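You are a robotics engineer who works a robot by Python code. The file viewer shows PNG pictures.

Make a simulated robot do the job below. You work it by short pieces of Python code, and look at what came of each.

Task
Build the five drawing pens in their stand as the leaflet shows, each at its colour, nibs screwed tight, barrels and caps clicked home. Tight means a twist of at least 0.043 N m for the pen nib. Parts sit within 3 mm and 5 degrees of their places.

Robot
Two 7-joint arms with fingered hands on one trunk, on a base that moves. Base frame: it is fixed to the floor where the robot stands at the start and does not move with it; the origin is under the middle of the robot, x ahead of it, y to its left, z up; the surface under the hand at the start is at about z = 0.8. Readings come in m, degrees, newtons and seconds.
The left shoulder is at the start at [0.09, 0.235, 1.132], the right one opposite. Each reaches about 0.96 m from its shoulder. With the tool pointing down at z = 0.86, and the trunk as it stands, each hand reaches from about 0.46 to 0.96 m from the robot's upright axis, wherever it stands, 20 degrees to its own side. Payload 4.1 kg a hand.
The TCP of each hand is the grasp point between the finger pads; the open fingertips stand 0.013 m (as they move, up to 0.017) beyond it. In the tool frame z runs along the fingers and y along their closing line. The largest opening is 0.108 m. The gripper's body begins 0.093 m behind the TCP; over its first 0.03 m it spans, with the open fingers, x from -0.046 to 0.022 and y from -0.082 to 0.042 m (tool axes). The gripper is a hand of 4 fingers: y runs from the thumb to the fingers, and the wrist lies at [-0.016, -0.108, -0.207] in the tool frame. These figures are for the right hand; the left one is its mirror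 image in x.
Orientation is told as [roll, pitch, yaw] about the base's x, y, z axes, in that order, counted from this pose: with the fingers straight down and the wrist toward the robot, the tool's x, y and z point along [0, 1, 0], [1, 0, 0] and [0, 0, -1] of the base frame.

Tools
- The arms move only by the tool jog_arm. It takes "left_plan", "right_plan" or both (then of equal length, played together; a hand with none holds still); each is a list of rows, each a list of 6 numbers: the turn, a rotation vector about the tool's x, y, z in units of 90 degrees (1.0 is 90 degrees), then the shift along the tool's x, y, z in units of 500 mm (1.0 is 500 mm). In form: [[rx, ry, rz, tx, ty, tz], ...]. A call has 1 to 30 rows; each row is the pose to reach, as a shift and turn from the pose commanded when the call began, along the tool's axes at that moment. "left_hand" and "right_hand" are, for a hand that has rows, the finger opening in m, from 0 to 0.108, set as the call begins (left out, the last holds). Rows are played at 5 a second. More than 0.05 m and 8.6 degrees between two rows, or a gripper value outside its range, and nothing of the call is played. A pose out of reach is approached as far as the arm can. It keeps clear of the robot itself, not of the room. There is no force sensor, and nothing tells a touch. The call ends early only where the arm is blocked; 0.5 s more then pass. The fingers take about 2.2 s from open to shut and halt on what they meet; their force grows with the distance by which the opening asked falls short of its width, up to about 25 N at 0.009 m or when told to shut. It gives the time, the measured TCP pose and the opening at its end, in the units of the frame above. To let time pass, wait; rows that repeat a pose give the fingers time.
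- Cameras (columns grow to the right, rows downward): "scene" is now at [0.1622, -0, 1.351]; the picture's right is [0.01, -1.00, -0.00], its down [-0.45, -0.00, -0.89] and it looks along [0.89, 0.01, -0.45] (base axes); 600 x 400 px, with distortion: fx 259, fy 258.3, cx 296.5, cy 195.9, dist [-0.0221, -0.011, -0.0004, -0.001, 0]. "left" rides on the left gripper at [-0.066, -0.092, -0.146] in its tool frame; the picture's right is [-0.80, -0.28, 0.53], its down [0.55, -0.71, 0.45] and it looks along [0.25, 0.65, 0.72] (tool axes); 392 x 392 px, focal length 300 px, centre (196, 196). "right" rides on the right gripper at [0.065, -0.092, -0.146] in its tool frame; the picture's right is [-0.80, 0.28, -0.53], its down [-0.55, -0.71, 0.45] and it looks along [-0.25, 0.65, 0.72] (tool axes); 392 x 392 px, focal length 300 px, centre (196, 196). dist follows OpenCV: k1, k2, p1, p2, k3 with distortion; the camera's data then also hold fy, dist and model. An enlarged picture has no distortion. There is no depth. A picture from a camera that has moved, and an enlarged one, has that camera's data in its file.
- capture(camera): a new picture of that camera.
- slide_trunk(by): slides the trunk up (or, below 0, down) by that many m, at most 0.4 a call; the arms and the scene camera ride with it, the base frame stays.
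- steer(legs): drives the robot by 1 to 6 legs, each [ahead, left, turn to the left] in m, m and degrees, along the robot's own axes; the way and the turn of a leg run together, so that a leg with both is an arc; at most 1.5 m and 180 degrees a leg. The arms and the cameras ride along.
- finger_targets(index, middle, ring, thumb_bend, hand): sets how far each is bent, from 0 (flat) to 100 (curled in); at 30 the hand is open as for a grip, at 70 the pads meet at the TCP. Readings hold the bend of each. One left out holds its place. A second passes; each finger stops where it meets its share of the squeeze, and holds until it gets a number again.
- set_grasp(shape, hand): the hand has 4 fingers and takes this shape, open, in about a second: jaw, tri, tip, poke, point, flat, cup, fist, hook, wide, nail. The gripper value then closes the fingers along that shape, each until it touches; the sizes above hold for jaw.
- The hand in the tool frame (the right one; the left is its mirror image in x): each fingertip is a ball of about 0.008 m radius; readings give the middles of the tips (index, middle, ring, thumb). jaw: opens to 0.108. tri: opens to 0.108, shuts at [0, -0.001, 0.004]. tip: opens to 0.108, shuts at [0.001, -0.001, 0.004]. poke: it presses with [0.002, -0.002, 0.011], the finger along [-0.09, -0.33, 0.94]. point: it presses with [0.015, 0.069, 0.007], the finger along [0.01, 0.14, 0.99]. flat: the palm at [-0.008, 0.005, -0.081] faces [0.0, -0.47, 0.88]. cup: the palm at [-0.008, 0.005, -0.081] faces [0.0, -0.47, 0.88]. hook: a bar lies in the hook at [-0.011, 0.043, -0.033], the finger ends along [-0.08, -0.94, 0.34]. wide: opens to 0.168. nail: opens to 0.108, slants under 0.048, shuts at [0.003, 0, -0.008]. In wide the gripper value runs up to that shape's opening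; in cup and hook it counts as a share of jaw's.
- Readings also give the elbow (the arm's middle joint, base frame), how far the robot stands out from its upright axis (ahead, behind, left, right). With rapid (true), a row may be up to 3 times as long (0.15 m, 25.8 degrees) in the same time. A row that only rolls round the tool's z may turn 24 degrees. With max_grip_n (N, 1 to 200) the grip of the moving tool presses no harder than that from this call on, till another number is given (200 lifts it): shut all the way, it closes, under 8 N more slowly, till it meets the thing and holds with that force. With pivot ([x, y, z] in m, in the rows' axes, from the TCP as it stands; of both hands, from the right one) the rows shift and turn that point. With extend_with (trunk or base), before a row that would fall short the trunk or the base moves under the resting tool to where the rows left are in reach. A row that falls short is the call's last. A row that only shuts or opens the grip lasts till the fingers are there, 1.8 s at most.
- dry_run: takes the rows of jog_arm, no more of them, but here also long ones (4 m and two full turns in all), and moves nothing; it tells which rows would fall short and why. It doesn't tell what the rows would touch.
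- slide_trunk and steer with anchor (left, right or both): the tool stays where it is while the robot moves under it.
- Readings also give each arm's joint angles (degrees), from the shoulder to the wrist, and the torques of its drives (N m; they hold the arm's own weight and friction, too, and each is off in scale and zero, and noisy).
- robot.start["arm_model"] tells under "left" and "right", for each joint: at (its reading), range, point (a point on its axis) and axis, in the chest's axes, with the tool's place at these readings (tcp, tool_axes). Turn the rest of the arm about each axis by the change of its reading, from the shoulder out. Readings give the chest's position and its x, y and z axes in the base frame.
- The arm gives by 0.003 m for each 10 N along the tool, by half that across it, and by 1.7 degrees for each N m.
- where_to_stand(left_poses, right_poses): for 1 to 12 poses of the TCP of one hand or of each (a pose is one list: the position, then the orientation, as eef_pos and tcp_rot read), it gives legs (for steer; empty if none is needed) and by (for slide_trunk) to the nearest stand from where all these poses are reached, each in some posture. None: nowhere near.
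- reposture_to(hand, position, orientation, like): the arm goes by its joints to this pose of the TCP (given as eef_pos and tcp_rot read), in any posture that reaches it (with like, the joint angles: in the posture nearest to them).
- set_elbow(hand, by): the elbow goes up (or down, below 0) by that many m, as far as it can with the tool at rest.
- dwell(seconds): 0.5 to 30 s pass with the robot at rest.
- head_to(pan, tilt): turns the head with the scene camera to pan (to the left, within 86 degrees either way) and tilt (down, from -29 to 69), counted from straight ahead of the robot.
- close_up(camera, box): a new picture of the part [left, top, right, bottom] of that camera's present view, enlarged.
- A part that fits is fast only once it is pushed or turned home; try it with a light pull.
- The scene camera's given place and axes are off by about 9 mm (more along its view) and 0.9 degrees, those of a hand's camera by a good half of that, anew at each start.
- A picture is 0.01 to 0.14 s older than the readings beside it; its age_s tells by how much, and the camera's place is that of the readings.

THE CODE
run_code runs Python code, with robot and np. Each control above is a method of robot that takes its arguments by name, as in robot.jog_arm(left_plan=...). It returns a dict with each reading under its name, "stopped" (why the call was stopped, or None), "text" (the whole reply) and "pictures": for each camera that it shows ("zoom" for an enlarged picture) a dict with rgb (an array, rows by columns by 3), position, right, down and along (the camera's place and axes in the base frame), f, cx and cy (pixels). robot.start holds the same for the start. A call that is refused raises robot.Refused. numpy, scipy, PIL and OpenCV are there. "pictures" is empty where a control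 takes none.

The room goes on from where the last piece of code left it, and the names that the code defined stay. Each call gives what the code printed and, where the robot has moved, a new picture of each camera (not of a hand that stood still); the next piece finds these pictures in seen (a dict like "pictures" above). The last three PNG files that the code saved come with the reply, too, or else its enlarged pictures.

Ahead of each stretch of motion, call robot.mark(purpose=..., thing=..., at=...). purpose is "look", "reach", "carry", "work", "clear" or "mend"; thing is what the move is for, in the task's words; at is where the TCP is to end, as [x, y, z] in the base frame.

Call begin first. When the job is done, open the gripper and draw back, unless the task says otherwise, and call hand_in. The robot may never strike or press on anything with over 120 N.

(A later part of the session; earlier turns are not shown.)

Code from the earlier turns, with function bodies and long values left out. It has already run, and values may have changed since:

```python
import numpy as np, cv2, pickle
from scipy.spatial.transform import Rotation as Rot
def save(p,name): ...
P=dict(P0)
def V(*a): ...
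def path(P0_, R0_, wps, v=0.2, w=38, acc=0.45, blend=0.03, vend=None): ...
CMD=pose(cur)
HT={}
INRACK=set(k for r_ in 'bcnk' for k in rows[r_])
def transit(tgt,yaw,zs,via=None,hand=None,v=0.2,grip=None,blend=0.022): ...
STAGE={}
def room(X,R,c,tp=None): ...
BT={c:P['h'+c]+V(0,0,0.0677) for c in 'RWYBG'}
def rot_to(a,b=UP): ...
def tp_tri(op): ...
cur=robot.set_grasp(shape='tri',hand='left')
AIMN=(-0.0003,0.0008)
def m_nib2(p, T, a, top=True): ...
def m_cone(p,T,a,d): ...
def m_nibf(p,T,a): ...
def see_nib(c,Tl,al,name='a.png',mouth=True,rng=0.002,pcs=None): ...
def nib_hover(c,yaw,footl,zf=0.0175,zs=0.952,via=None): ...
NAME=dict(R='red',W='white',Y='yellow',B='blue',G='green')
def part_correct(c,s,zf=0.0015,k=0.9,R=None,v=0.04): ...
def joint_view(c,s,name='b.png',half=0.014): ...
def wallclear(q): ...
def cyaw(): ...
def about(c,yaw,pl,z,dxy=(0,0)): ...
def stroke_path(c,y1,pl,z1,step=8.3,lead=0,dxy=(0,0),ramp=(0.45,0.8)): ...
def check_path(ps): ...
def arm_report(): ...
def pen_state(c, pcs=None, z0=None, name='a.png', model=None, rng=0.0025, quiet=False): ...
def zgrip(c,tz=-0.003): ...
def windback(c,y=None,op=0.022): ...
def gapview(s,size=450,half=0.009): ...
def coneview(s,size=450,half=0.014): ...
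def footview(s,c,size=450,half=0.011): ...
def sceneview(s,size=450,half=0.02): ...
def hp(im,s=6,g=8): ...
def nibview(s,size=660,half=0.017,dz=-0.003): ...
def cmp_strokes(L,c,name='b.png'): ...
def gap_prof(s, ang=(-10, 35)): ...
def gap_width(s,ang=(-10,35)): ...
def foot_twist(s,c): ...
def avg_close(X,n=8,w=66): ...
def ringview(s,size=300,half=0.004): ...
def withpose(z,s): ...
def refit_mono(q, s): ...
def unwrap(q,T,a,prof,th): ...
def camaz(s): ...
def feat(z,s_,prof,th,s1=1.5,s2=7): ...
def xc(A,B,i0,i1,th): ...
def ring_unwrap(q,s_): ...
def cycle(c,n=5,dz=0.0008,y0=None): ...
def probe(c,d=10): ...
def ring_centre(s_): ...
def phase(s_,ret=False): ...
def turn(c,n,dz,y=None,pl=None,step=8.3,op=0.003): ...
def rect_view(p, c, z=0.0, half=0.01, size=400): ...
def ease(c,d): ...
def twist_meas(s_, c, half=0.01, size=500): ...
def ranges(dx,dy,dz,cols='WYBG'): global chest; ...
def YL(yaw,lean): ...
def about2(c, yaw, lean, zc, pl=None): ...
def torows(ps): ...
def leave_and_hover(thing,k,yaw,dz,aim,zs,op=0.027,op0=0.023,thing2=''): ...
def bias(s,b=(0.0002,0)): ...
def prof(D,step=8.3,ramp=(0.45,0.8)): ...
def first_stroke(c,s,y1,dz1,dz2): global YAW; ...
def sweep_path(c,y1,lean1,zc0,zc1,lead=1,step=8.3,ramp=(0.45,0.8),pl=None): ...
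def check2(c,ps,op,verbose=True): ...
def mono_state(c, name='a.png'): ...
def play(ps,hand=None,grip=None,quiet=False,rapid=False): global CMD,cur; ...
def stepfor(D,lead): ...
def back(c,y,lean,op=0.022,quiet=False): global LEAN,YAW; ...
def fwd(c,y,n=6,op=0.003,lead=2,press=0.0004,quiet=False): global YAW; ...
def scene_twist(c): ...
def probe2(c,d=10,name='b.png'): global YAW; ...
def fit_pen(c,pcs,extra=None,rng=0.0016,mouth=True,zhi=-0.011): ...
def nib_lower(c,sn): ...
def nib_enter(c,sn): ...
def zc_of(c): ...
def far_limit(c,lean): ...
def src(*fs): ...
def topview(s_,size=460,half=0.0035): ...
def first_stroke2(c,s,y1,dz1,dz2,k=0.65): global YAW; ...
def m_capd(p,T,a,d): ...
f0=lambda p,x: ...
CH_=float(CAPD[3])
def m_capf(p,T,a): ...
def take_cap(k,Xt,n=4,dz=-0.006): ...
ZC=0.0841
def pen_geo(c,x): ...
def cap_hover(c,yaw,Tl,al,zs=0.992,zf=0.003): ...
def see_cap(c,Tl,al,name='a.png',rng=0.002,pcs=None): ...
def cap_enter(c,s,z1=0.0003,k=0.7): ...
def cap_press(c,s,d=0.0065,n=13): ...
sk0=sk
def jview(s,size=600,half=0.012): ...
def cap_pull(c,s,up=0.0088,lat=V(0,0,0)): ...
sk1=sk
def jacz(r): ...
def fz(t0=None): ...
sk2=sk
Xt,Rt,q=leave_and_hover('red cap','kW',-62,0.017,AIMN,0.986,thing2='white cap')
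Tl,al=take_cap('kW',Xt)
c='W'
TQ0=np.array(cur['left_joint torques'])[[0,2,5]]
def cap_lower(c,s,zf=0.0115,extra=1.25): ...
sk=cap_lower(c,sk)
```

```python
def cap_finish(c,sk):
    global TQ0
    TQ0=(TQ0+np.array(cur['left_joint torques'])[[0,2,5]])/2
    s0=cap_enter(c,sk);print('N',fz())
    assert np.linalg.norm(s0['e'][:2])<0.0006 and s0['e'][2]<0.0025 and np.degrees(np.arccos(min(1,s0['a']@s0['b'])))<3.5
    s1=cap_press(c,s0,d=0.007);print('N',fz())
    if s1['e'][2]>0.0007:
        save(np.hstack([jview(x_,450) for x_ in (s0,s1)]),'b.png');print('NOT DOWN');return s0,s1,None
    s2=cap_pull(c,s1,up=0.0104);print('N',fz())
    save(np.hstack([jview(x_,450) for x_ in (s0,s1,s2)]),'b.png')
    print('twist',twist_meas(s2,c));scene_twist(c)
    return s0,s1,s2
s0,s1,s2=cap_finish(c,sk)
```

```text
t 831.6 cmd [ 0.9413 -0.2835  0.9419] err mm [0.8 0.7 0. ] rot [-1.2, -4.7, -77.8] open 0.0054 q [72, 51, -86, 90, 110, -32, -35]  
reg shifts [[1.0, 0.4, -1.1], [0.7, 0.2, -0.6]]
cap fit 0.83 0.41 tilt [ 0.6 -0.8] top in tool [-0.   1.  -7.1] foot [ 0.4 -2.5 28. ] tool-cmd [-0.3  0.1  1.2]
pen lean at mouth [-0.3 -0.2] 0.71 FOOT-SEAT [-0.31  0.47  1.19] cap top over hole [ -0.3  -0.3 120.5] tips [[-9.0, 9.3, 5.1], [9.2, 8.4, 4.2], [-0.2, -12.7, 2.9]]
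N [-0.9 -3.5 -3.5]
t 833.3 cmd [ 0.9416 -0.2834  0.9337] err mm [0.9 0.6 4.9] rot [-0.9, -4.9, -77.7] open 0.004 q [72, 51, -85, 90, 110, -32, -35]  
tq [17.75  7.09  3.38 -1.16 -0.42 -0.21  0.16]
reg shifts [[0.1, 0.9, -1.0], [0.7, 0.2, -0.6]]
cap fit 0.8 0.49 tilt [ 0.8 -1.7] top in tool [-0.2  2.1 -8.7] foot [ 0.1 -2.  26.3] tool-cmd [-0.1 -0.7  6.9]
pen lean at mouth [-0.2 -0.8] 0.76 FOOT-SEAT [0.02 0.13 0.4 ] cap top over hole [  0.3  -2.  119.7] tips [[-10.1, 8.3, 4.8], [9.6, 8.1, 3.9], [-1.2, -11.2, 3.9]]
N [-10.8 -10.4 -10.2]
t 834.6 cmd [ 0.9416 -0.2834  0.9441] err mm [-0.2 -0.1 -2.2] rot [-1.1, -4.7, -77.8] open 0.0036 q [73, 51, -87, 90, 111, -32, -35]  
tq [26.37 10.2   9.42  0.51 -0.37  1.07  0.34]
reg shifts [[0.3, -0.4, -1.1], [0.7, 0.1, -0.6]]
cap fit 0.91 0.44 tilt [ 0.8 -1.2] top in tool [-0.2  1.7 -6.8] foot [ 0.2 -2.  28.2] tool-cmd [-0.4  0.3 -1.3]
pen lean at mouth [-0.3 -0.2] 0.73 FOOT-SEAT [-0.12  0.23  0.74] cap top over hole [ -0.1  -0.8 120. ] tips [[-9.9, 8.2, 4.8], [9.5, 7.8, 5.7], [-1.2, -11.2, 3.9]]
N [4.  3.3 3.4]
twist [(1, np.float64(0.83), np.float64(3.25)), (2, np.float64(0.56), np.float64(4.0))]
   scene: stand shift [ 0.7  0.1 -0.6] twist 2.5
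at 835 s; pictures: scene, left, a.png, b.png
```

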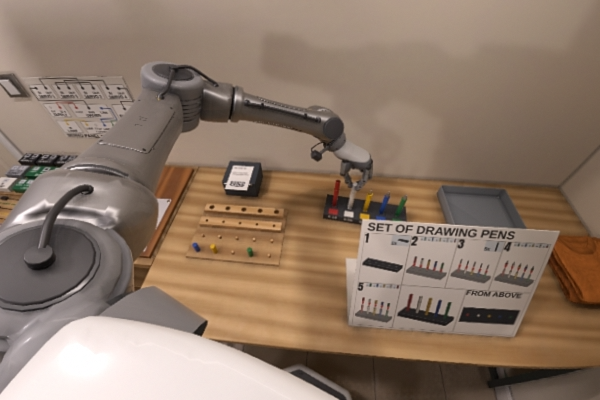

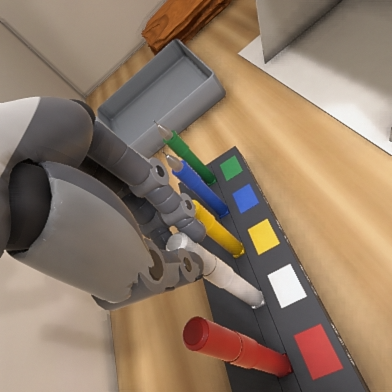

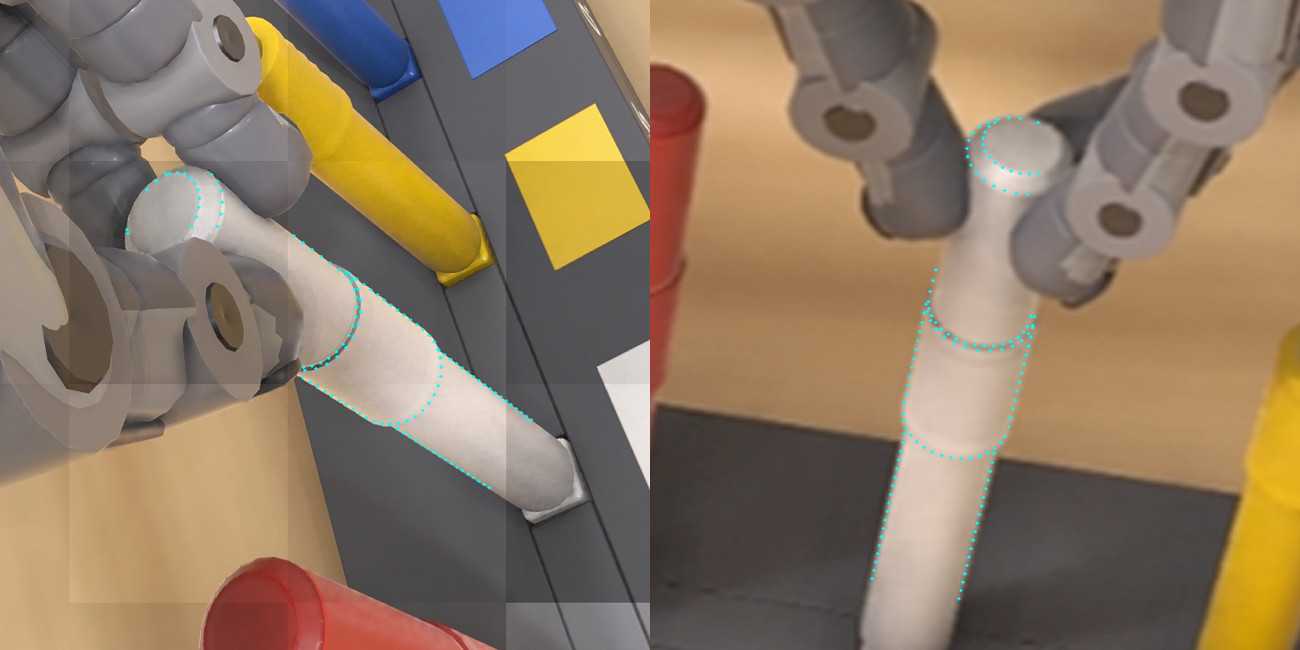

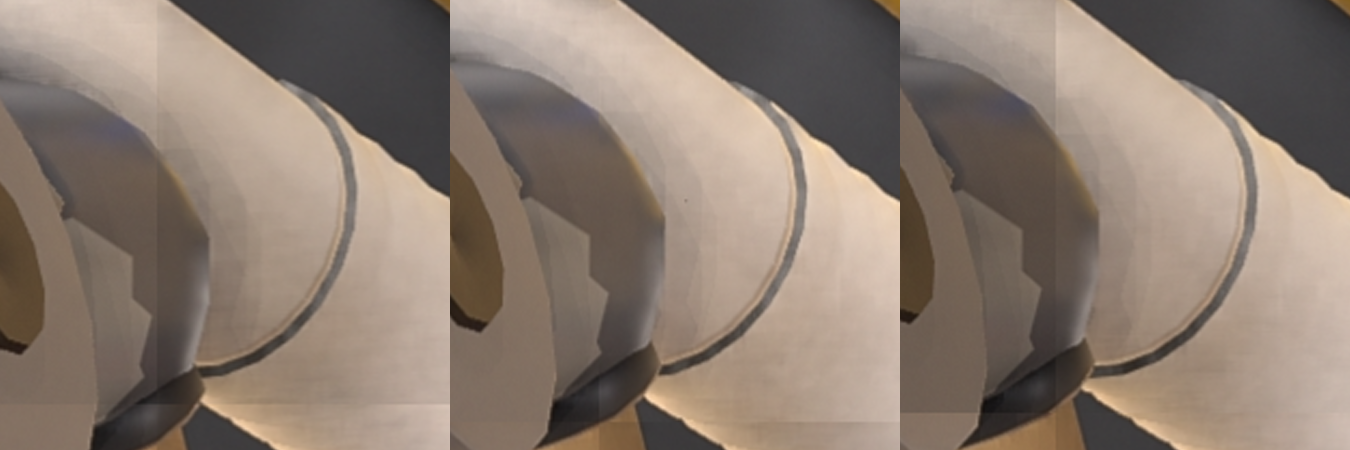

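```python
KS={'R':(sk0,sk1,sk2),'W':(s0,s1,s2)}
STAGE['W']='k';HT['W']=0.12
Xt,Rt,q=leave_and_hover('white cap','kY',-56,0.017,AIMN,0.986,thing2='yellow cap')
```

```text
room on the way out 12.4
t 840.2 cmd [0.6396 0.0577 0.8617] err mm [ 0.4  1.9 -0.1] rot [0.0, 0.2, -55.9] open 0.0281 q [19, 99, -80, 124, 49, 1, 4]  
regR 120 0.78 0.43 shift [-1.2  0.9  0.1] turn [0.08 0.25 0.05]
kY in tool [-3.9  0.4 16.1] tool-cmd [ 1.4  0.7 -0.9] rpy [  0.15   0.04 -55.93] tips [[-10.2, 21.7, 3.7], [0.8, -21.7, 3.1]]
at 840 s; pictures: scene, left, a.png
```

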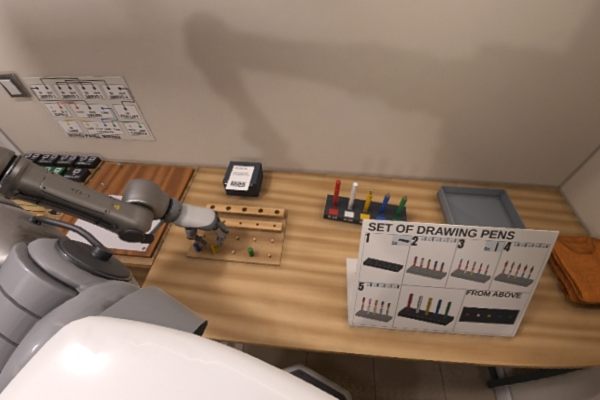

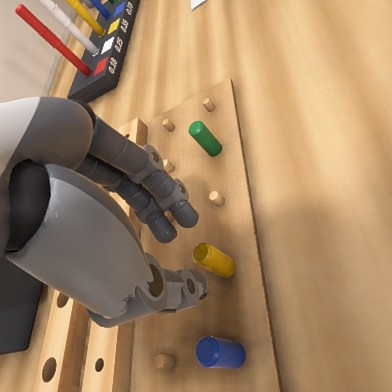

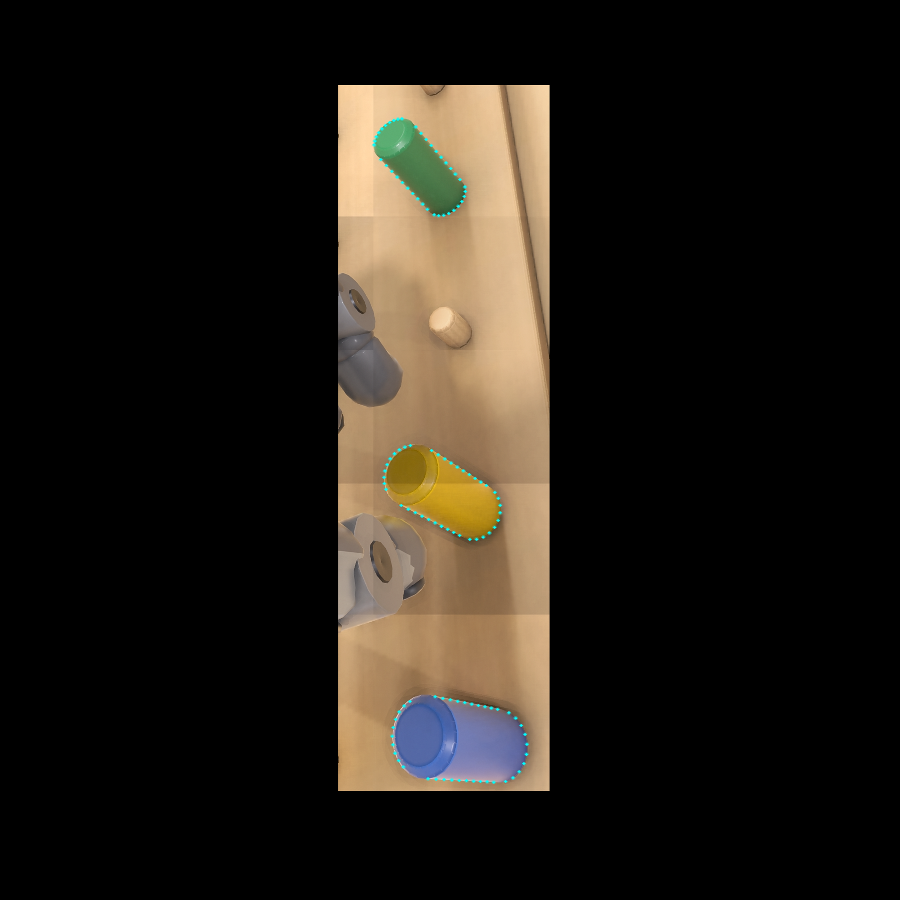

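```python
OFFR=V(0.0008,-0.0008,-0.0001)
def cap_hover(c,yaw,Tl,al,zs=0.995,zf=0.0035):
    R=YL(yaw,-4.5);BT[c]=P['h'+c]+V(0,0,0.0672);t=P['h'+c]+V(0,0,ZC+0.0248+zf)-R@V(-0.0003,-0.0018,Tl[2]+CH_+0.0003)-V(0.0,0.0005,0.001)
    robot.mark(purpose='carry',thing=NAME[c]+' cap',at=[float(v) for v in t-V(0,0,zf+0.0248)])
    return transit(t,R,zs,blend=0.035)
Tl,al=take_cap('kY',Xt)
assert abs(Tl[0])<0.0025 and abs(Tl[1])<0.0025 and al[2]<-0.995
INRACK.discard('kY');c='Y'
cap_hover(c,-78,Tl,al)
sk=see_cap(c,V(0,0.001,Tl[2]),V(0,0.075,-1)/np.hypot(0.075,1),name='b.png');TQ0=np.array(cur['left_joint torques'])[[0,2,5]]
```

```text
t 842.0 cmd [0.6368 0.0571 0.839 ] err mm [-0.3 -0.2  0.7] rot [0.1, 0.2, -55.9] open 0.0281 q [11, 96, -73, 122, 47, 0, 4]  
regR 112 0.74 0.5 shift [-0.4  1.1  0.3] turn [ 0.21 -0.    0.14]
kY in tool [ 0.7  0.5 -6.6] tool-cmd [ 0.4 -1.2 -0.9] rpy [ -0.09  -0.   -56.06] tips [[-10.2, 21.7, 3.7], [0.8, -21.7, 3.1]]
t 843.8 cmd [0.6373 0.0576 0.8394] err mm [-0.3 -0.2  0.5] rot [0.1, 0.2, -55.9] open 0.007 q [11, 96, -73, 122, 47, 0, 4]  
held? tips [[-8.4, 9.8, 4.4], [9.0, 8.9, 4.7], [0.2, -14.0, 3.0]] open 0.007
cap in tool [ 0.3  1.3 -4.5] tilt [0.6 1.1] fit 0.71 z before -6.6
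t 849.3 cmd [ 0.9504 -0.3345  0.9721] err mm [-0.1  1.  -0.8] rot [0.0, -4.4, -77.8] open 0.0065 q [75, 46, -96, 70, -42, 34, 115]  
reg shifts [[0.4, 0.9, -1.5], [0.6, 0.2, -0.5]]
cap fit 0.83 0.41 tilt [0.8 0.9] top in tool [-0.6  1.2 -8.3] foot [-1.1 -1.1 26.8] tool-cmd [-1.   0.2  1. ]
pen lean at mouth [0.2 0.2] 0.76 FOOT-SEAT [-1.96 -1.04 32.42] cap top over hole [ -1.3  -0.3 151.7] tips [[-9.8, 10.2, 3.7], [9.3, 8.0, 3.8], [0.7, -13.1, 3.1]]
at 849 s; pictures: scene, left, c.png, a.png, b.png
```

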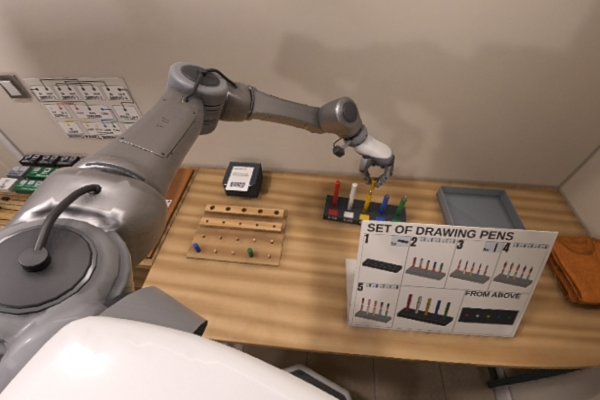

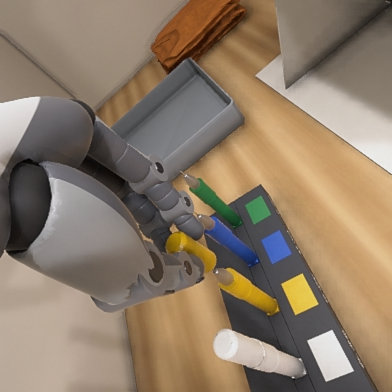

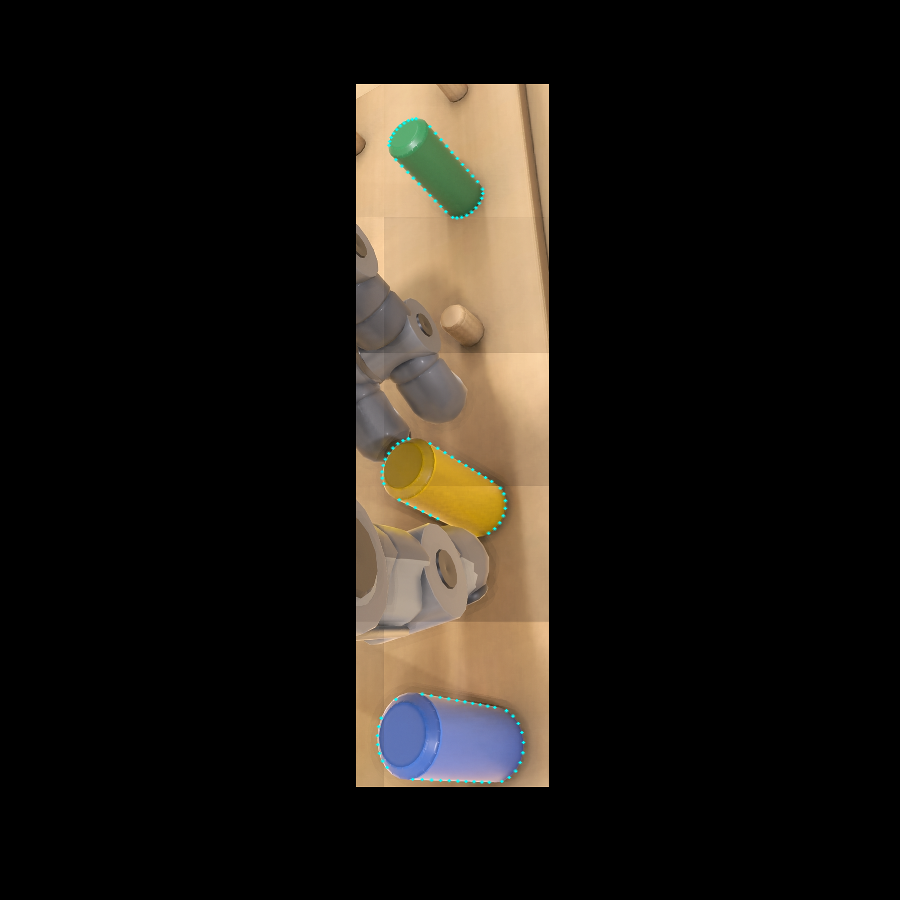

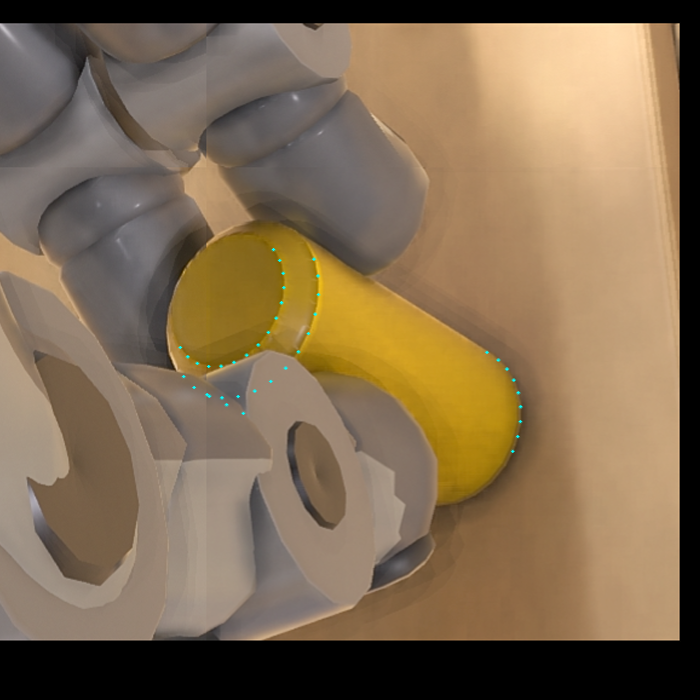

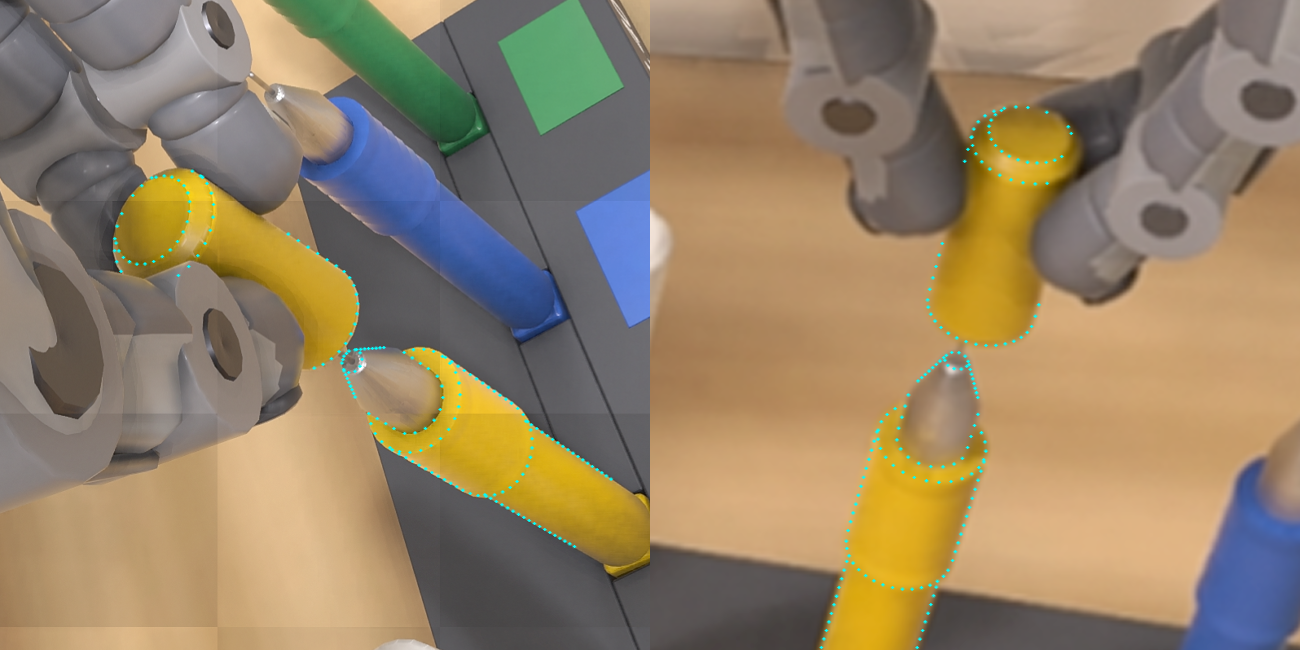

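```python
arm_report();print([j['range'] for j in robot.start['arm_model']['left']['joints']] if 'joints' in robot.start['arm_model']['left'] else robot.start['arm_model']['left'].keys())
print(room(CMD[0]-V(0,0,0.035),CMD[1],c,tp_tri(0.023)))
sk=cap_lower(c,sk,extra=1.0);print('N',fz())
```

```text
leaflet 139 wall 87 tq [25.1, 9.15, 7.44, -1.02, 1.27, -0.19, 0.24]
dict_keys(['at', 'range', 'point', 'axis', 'slides', 'tcp', 'tool_axes'])
{'B': np.float64(20.4), 'W': np.float64(3.6), 'R': np.float64(51.8), 'G': np.float64(70.1)}
t 850.6 cmd [ 0.952  -0.3338  0.9512] err mm [-0.5  0.3 -0. ] rot [0.8, -3.7, -77.9] open 0.0065 q [74, 44, -96, 68, -42, 33, 114]  
reg shifts [[0.2, 0.7, -1.1], [0.7, 0.2, -0.5]]
cap fit 0.83 0.4 tilt [ 0.2 -0.5] top in tool [-0.6  1.2 -8.5] foot [-1.2 -1.3 26.6] tool-cmd [-0.5  0.1  0.8]
pen lean at mouth [-0.   0.2] 0.76 FOOT-SEAT [ 0.57  0.14 11.53] cap top over hole [  0.7   0.1 130.8] tips [[-9.8, 10.2, 3.7], [9.3, 8.0, 3.8], [0.7, -13.1, 3.1]]
N [1.1 0.5 3.9]
at 851 s; pictures: scene, left, a.png
```

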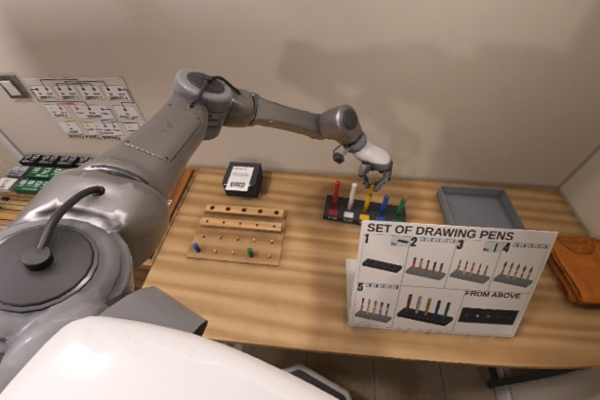

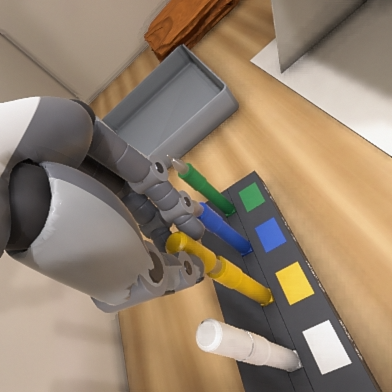

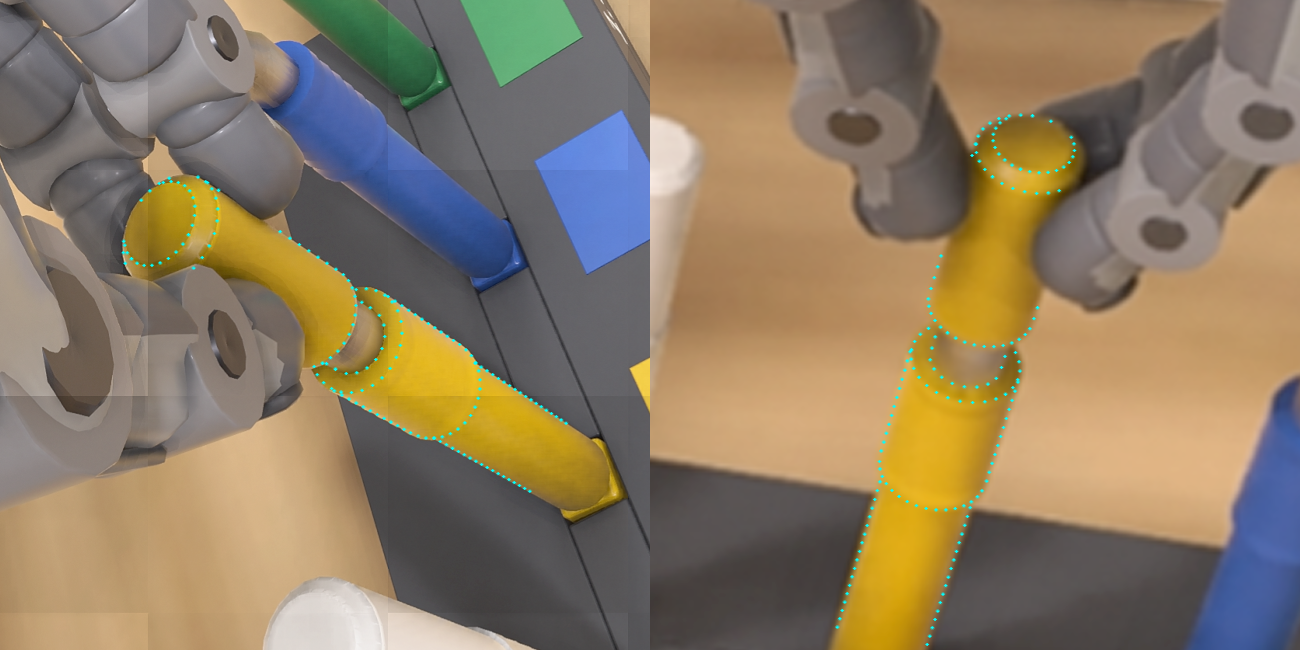

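```python
TQ0=(TQ0+np.array(cur['left_joint torques'])[[0,2,5]])/2
s0=cap_enter(c,sk);print('N',fz())
assert np.linalg.norm(s0['e'][:2])<0.0006 and s0['e'][2]<0.0025 and np.degrees(np.arccos(min(1,s0['a']@s0['b'])))<3.5
s1=cap_press(c,s0,d=0.0115,n=16);print('N',fz())
save(np.hstack([jview(x_,450) for x_ in (s0,s1)]),'b.png')
```

```text
t 852.3 cmd [ 0.9515 -0.3338  0.94  ] err mm [-0.1  1.5  0.7] rot [0.8, -4.2, -77.9] open 0.0078 q [72, 44, -96, 68, -42, 32, 112]  
reg shifts [[0.2, 0.4, -1.1], [0.6, 0.2, -0.4]]
cap fit 0.83 0.33 tilt [ 0.2 -0.5] top in tool [-0.5  1.5 -8.6] foot [-1.1 -1.4 26.5] tool-cmd [-0.4  0.4  1.6]
pen lean at mouth [-0.   0.3] 0.78 FOOT-SEAT [0.31 0.24 1.29] cap top over hole [  0.4   0.3 120.6] tips [[-9.8, 10.2, 3.7], [9.3, 8.0, 3.8], [0.7, -13.1, 3.1]]
N [-2.7 -2.  -5.2]
t 854.0 cmd [ 0.9512 -0.334   0.9272] err mm [ 1.6 -0.8  9. ] rot [1.1, -4.5, -77.8] open 0.0069 q [72, 43, -95, 67, -42, 32, 112]  
tq [14.44  6.1  -0.32 -1.05 -0.88  0.59  0.13]
reg shifts [[0.9, 0.3, -1.6], [0.6, 0.2, -0.4]]
cap fit 0.84 0.45 tilt [ 1.4 -2.1] top in tool [ -0.6   2.8 -11.5] foot [-1.8 -1.4 23.5] tool-cmd [ 0.3 -1.  10.2]
pen lean at mouth [-0.1 -0.9] 0.76 FOOT-SEAT [0.14 0.01 0.07] cap top over hole [  0.9  -2.4 119.3] tips [[-9.8, 10.2, 3.7], [9.7, 7.0, 2.9], [-0.1, -11.1, 1.9]]
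N [-18.4 -18.  -21.8]
at 854 s; pictures: scene, left, a.png, b.png
```

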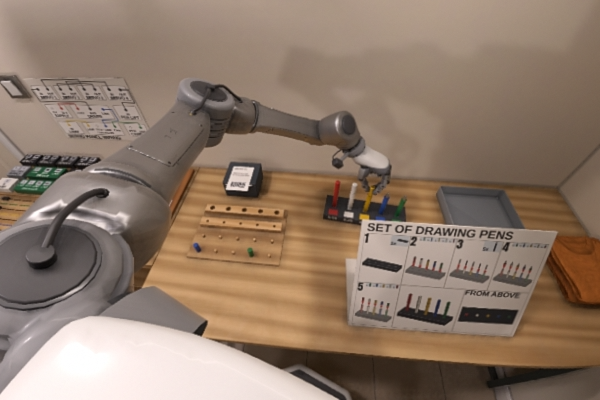

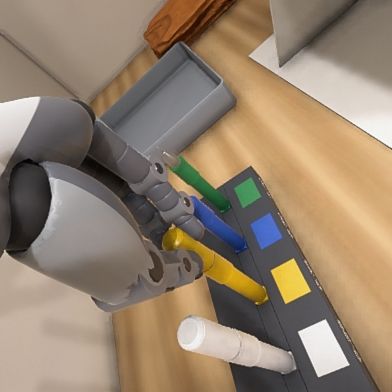

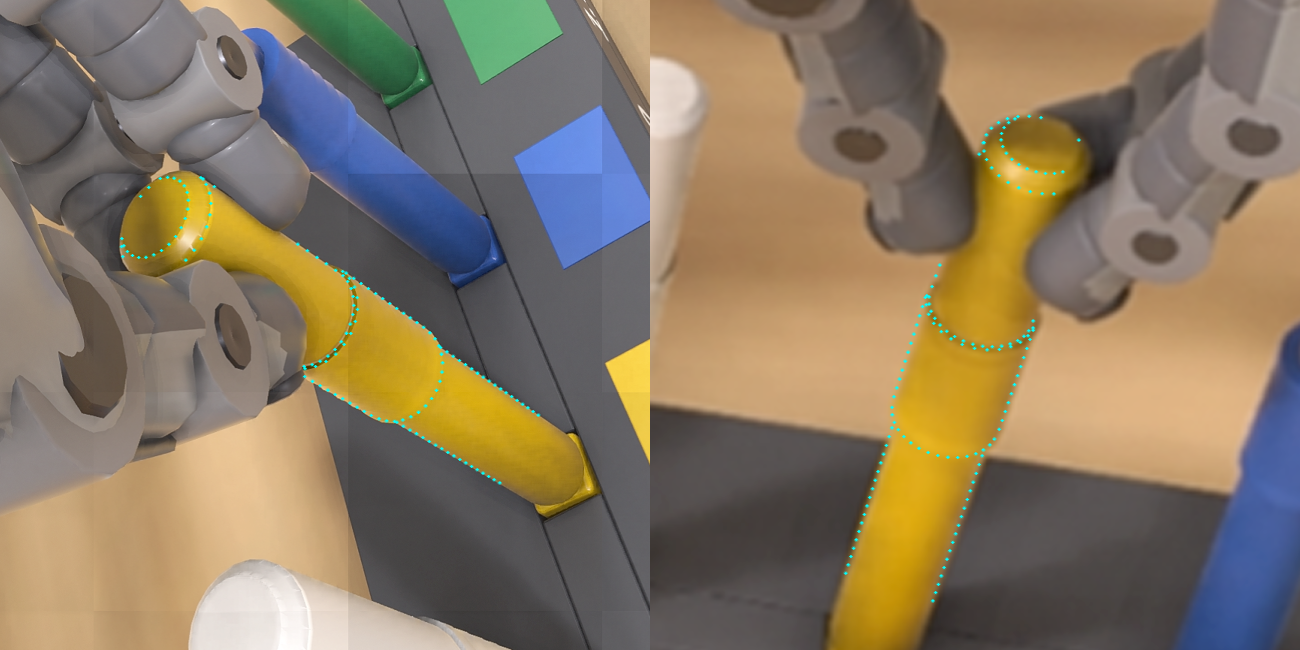

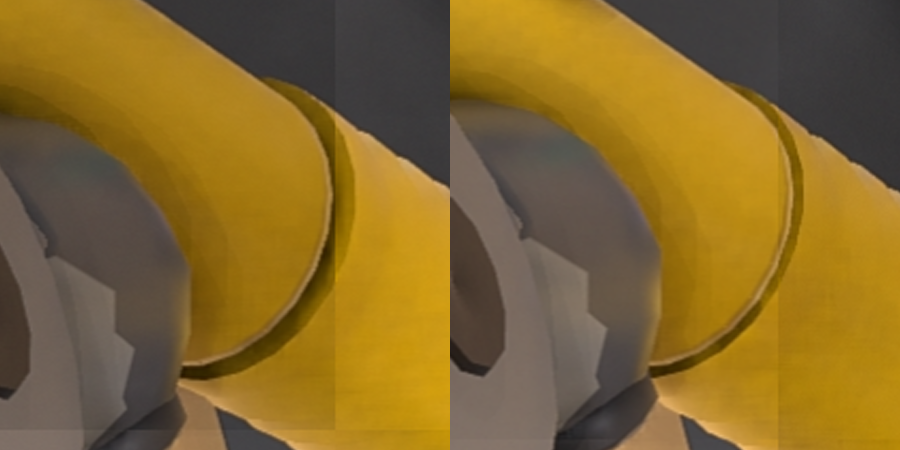

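```python
s2=cap_pull(c,s1,up=0.0149);print('N',fz())
save(np.hstack([jview(x_,450) for x_ in (s0,s1,s2)]),'b.png')
print('twist',twist_meas(s2,c));scene_twist(c);KS['Y']=(s0,s1,s2)
print(room(CMD[0],CMD[1],c,tp_tri(0.023)))
```

```text
t 856.1 cmd [ 0.9512 -0.334   0.9421] err mm [ 0.3  0.3 -0.4] rot [0.8, -4.1, -77.9] open 0.005 q [73, 44, -96, 68, -42, 32, 113]  
tq [25.07  8.34  7.05 -1.25  1.13 -0.23  0.28]
reg shifts [[0.7, 0.5, -0.7], [0.6, 0.2, -0.5]]
cap fit 0.88 0.33 tilt [ 1.2 -3.1] top in tool [-0.4  3.4 -9.4] foot [-1.3 -1.1 25.5] tool-cmd [-0.1 -0.   0.1]
pen lean at mouth [-0.  -0.3] 0.76 FOOT-SEAT [0.06 0.1  2.79] cap top over hole [  0.8  -2.2 122. ] tips [[-8.8, 10.9, 5.3], [9.9, 5.6, 3.7], [-0.1, -11.1, 1.9]]
N [-0.6 -1.1 -1.1]
twist [(1, np.float64(0.81), np.float64(2.75)), (2, np.float64(0.58), np.float64(3.25))]
   scene: stand shift [ 0.6  0.2 -0.5] twist 1.75
{'B': np.float64(21.9), 'W': np.float64(6.3), 'R': np.float64(54.5), 'G': np.float64(71.1)}
at 856 s; pictures: scene, left, a.png, b.png
```

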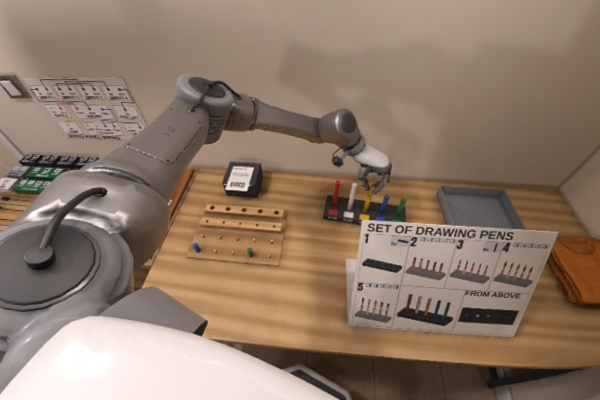

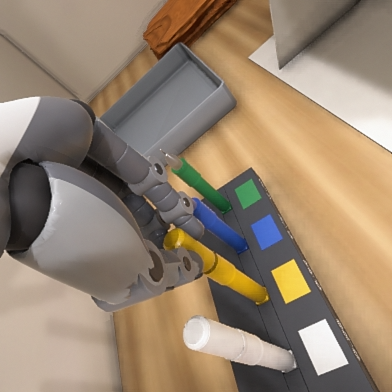

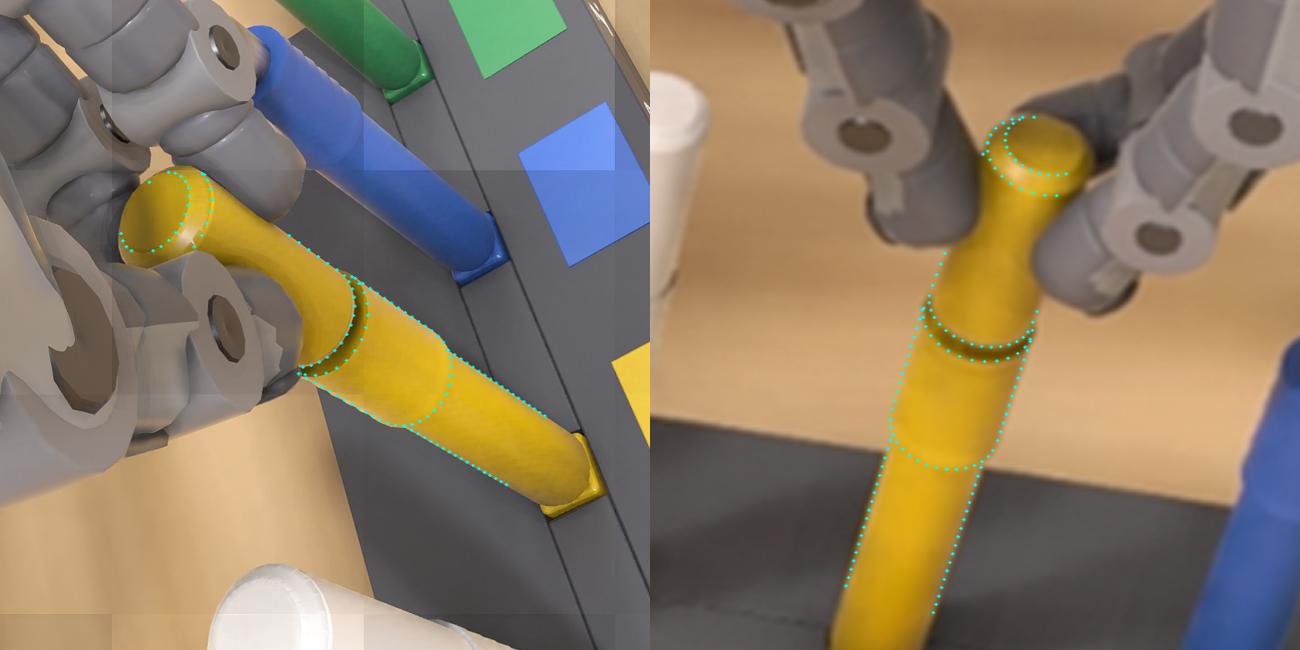

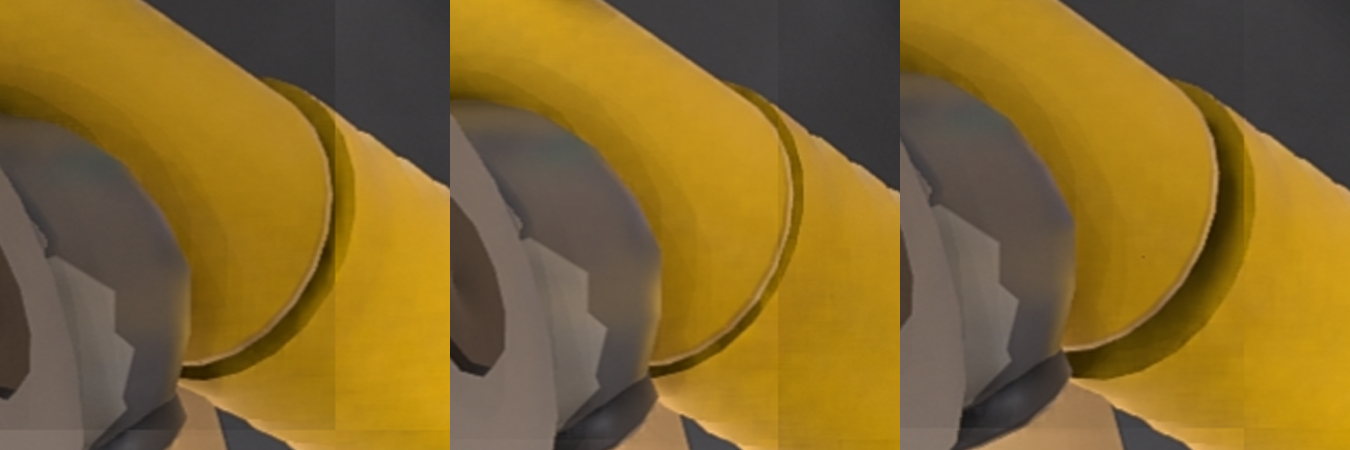

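```python
robot.mark(purpose='mend',thing='yellow cap',at=[float(v) for v in s2['Xt']+V(0,0,0.012)])
X,R=CMD;s=s2;fl=s['Rt'].T@(s['foot']-s['Xt']);rv=Rot.from_matrix(rot_to(s['a'])).as_rotvec()*0.9;f0=X+R@fl;ps=[]
for f in (0.15,0.45,0.78,1):
    Ri=Rot.from_rotvec(rv*f).as_matrix()@R;ps.append((f0+V(0,0.0003*f,0.0125*f)-Ri@fl,Ri))
print(room(ps[-1][0]-V(0,0,0.0155),ps[-1][1],c,tp_tri(0.021)))
play(ps,grip=6)
sk=see_cap(c,s['Tl'],s['al'],rng=0.0015);print('N',fz())
```

```text
{'B': np.float64(24.2), 'W': np.float64(2.3), 'R': np.float64(48.8), 'G': np.float64(74.0)}
t 857.4 cmd [ 0.9507 -0.3325  0.9545] err mm [ 1.   0.6 -2.3] rot [1.3, -7.3, -78.0] open 0.0049 q [71, 46, -93, 70, -41, 32, 110]  
reg shifts [[-0.1, 0.4, -1.5], [0.6, 0.2, -0.5]]
cap fit 0.91 0.47 tilt [-0.7  3. ] top in tool [-0.6  2.1 -9.3] foot [-1.4 -0.5 25.9] tool-cmd [ 0.5  0.4 -0.3]
pen lean at mouth [-0.2 -0.3] 0.83 FOOT-SEAT [ 1.    0.06 14.65] cap top over hole [  0.3   1.5 133.9] tips [[-10.5, 9.7, 4.7], [10.0, 6.6, 4.0], [-0.4, -11.5, 2.6]]
N [0.2 0.5 1.6]
at 857 s; pictures: scene, left, a.png
```

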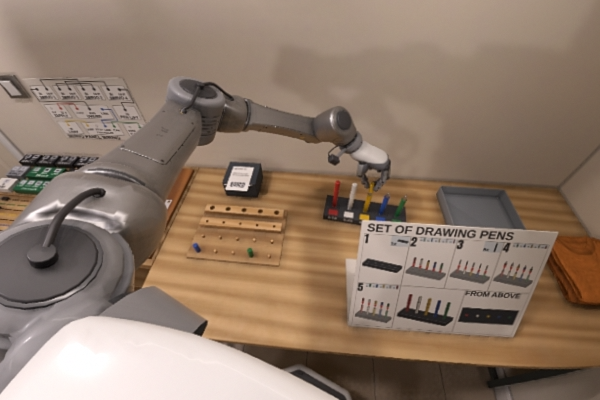

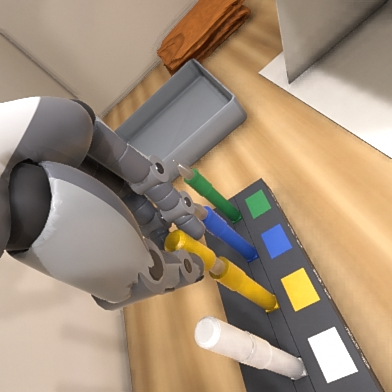

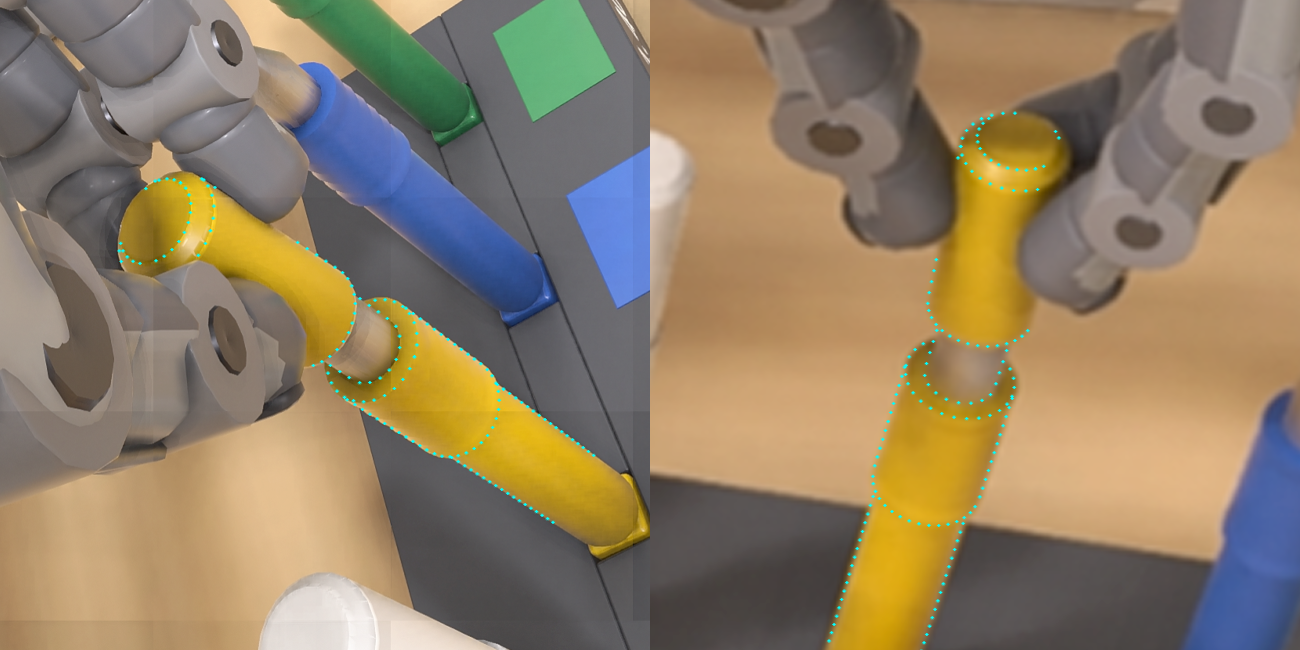

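```python
robot.mark(purpose='mend',thing='yellow cap',at=[float(v) for v in sk['Xt']-V(0,0,sk['e'][2])])
s0=cap_enter(c,sk,k=0.7);print('N',fz())
assert np.linalg.norm(s0['e'][:2])<0.0006 and s0['e'][2]<0.0025 and np.degrees(np.arccos(min(1,s0['a']@s0['b'])))<3.5
s1=cap_press(c,s0,d=0.007,n=12);print('N',fz())
save(np.hstack([jview(x_,450) for x_ in (s0,s1)]),'b.png')
```

```text
t 859.0 cmd [ 0.95   -0.3336  0.9403] err mm [ 0.9 -0.3  0.1] rot [1.4, -5.1, -78.0] open 0.0049 q [72, 44, -95, 68, -42, 31, 112]  
reg shifts [[0.5, 0.3, -0.8], [0.6, 0.2, -0.4]]
cap fit 0.81 0.38 tilt [ 0.  -0.8] top in tool [-0.8  2.3 -9.7] foot [-1.5 -1.3 25.3] tool-cmd [ 0.1 -0.4  0.4]
pen lean at mouth [-0.3 -0.3] 0.75 FOOT-SEAT [-0.42  0.01  1.54] cap top over hole [ -0.8  -0.9 120.8] tips [[-10.5, 9.7, 4.7], [10.0, 6.6, 4.0], [-0.4, -11.5, 2.6]]
N [-2.5 -2.2 -1.5]
t 860.4 cmd [ 0.9507 -0.333   0.9317] err mm [1.4 0.2 4.4] rot [1.6, -5.3, -77.9] open 0.0055 q [71, 44, -94, 67, -42, 32, 111]  
tq [17.65  6.78  1.94 -0.85 -0.24  0.4   0.22]
reg shifts [[0.3, 0.6, -1.1], [0.6, 0.2, -0.4]]
cap fit 0.85 0.41 tilt [ 1.2 -1.2] top in tool [ -0.9   2.6 -11.3] foot [-2.5 -1.6 23.6] tool-cmd [ 1.  -0.3  6.1]
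pen lean at mouth [-0.2  0.2] 0.77 FOOT-SEAT [0.01 0.19 0.31] cap top over hole [  0.5  -0.3 119.6] tips [[-10.5, 9.7, 4.7], [9.2, 7.1, 3.5], [-1.1, -11.4, 2.2]]
N [-13.1 -12.7 -16.5]
at 860 s; pictures: scene, left, a.png, b.png
```

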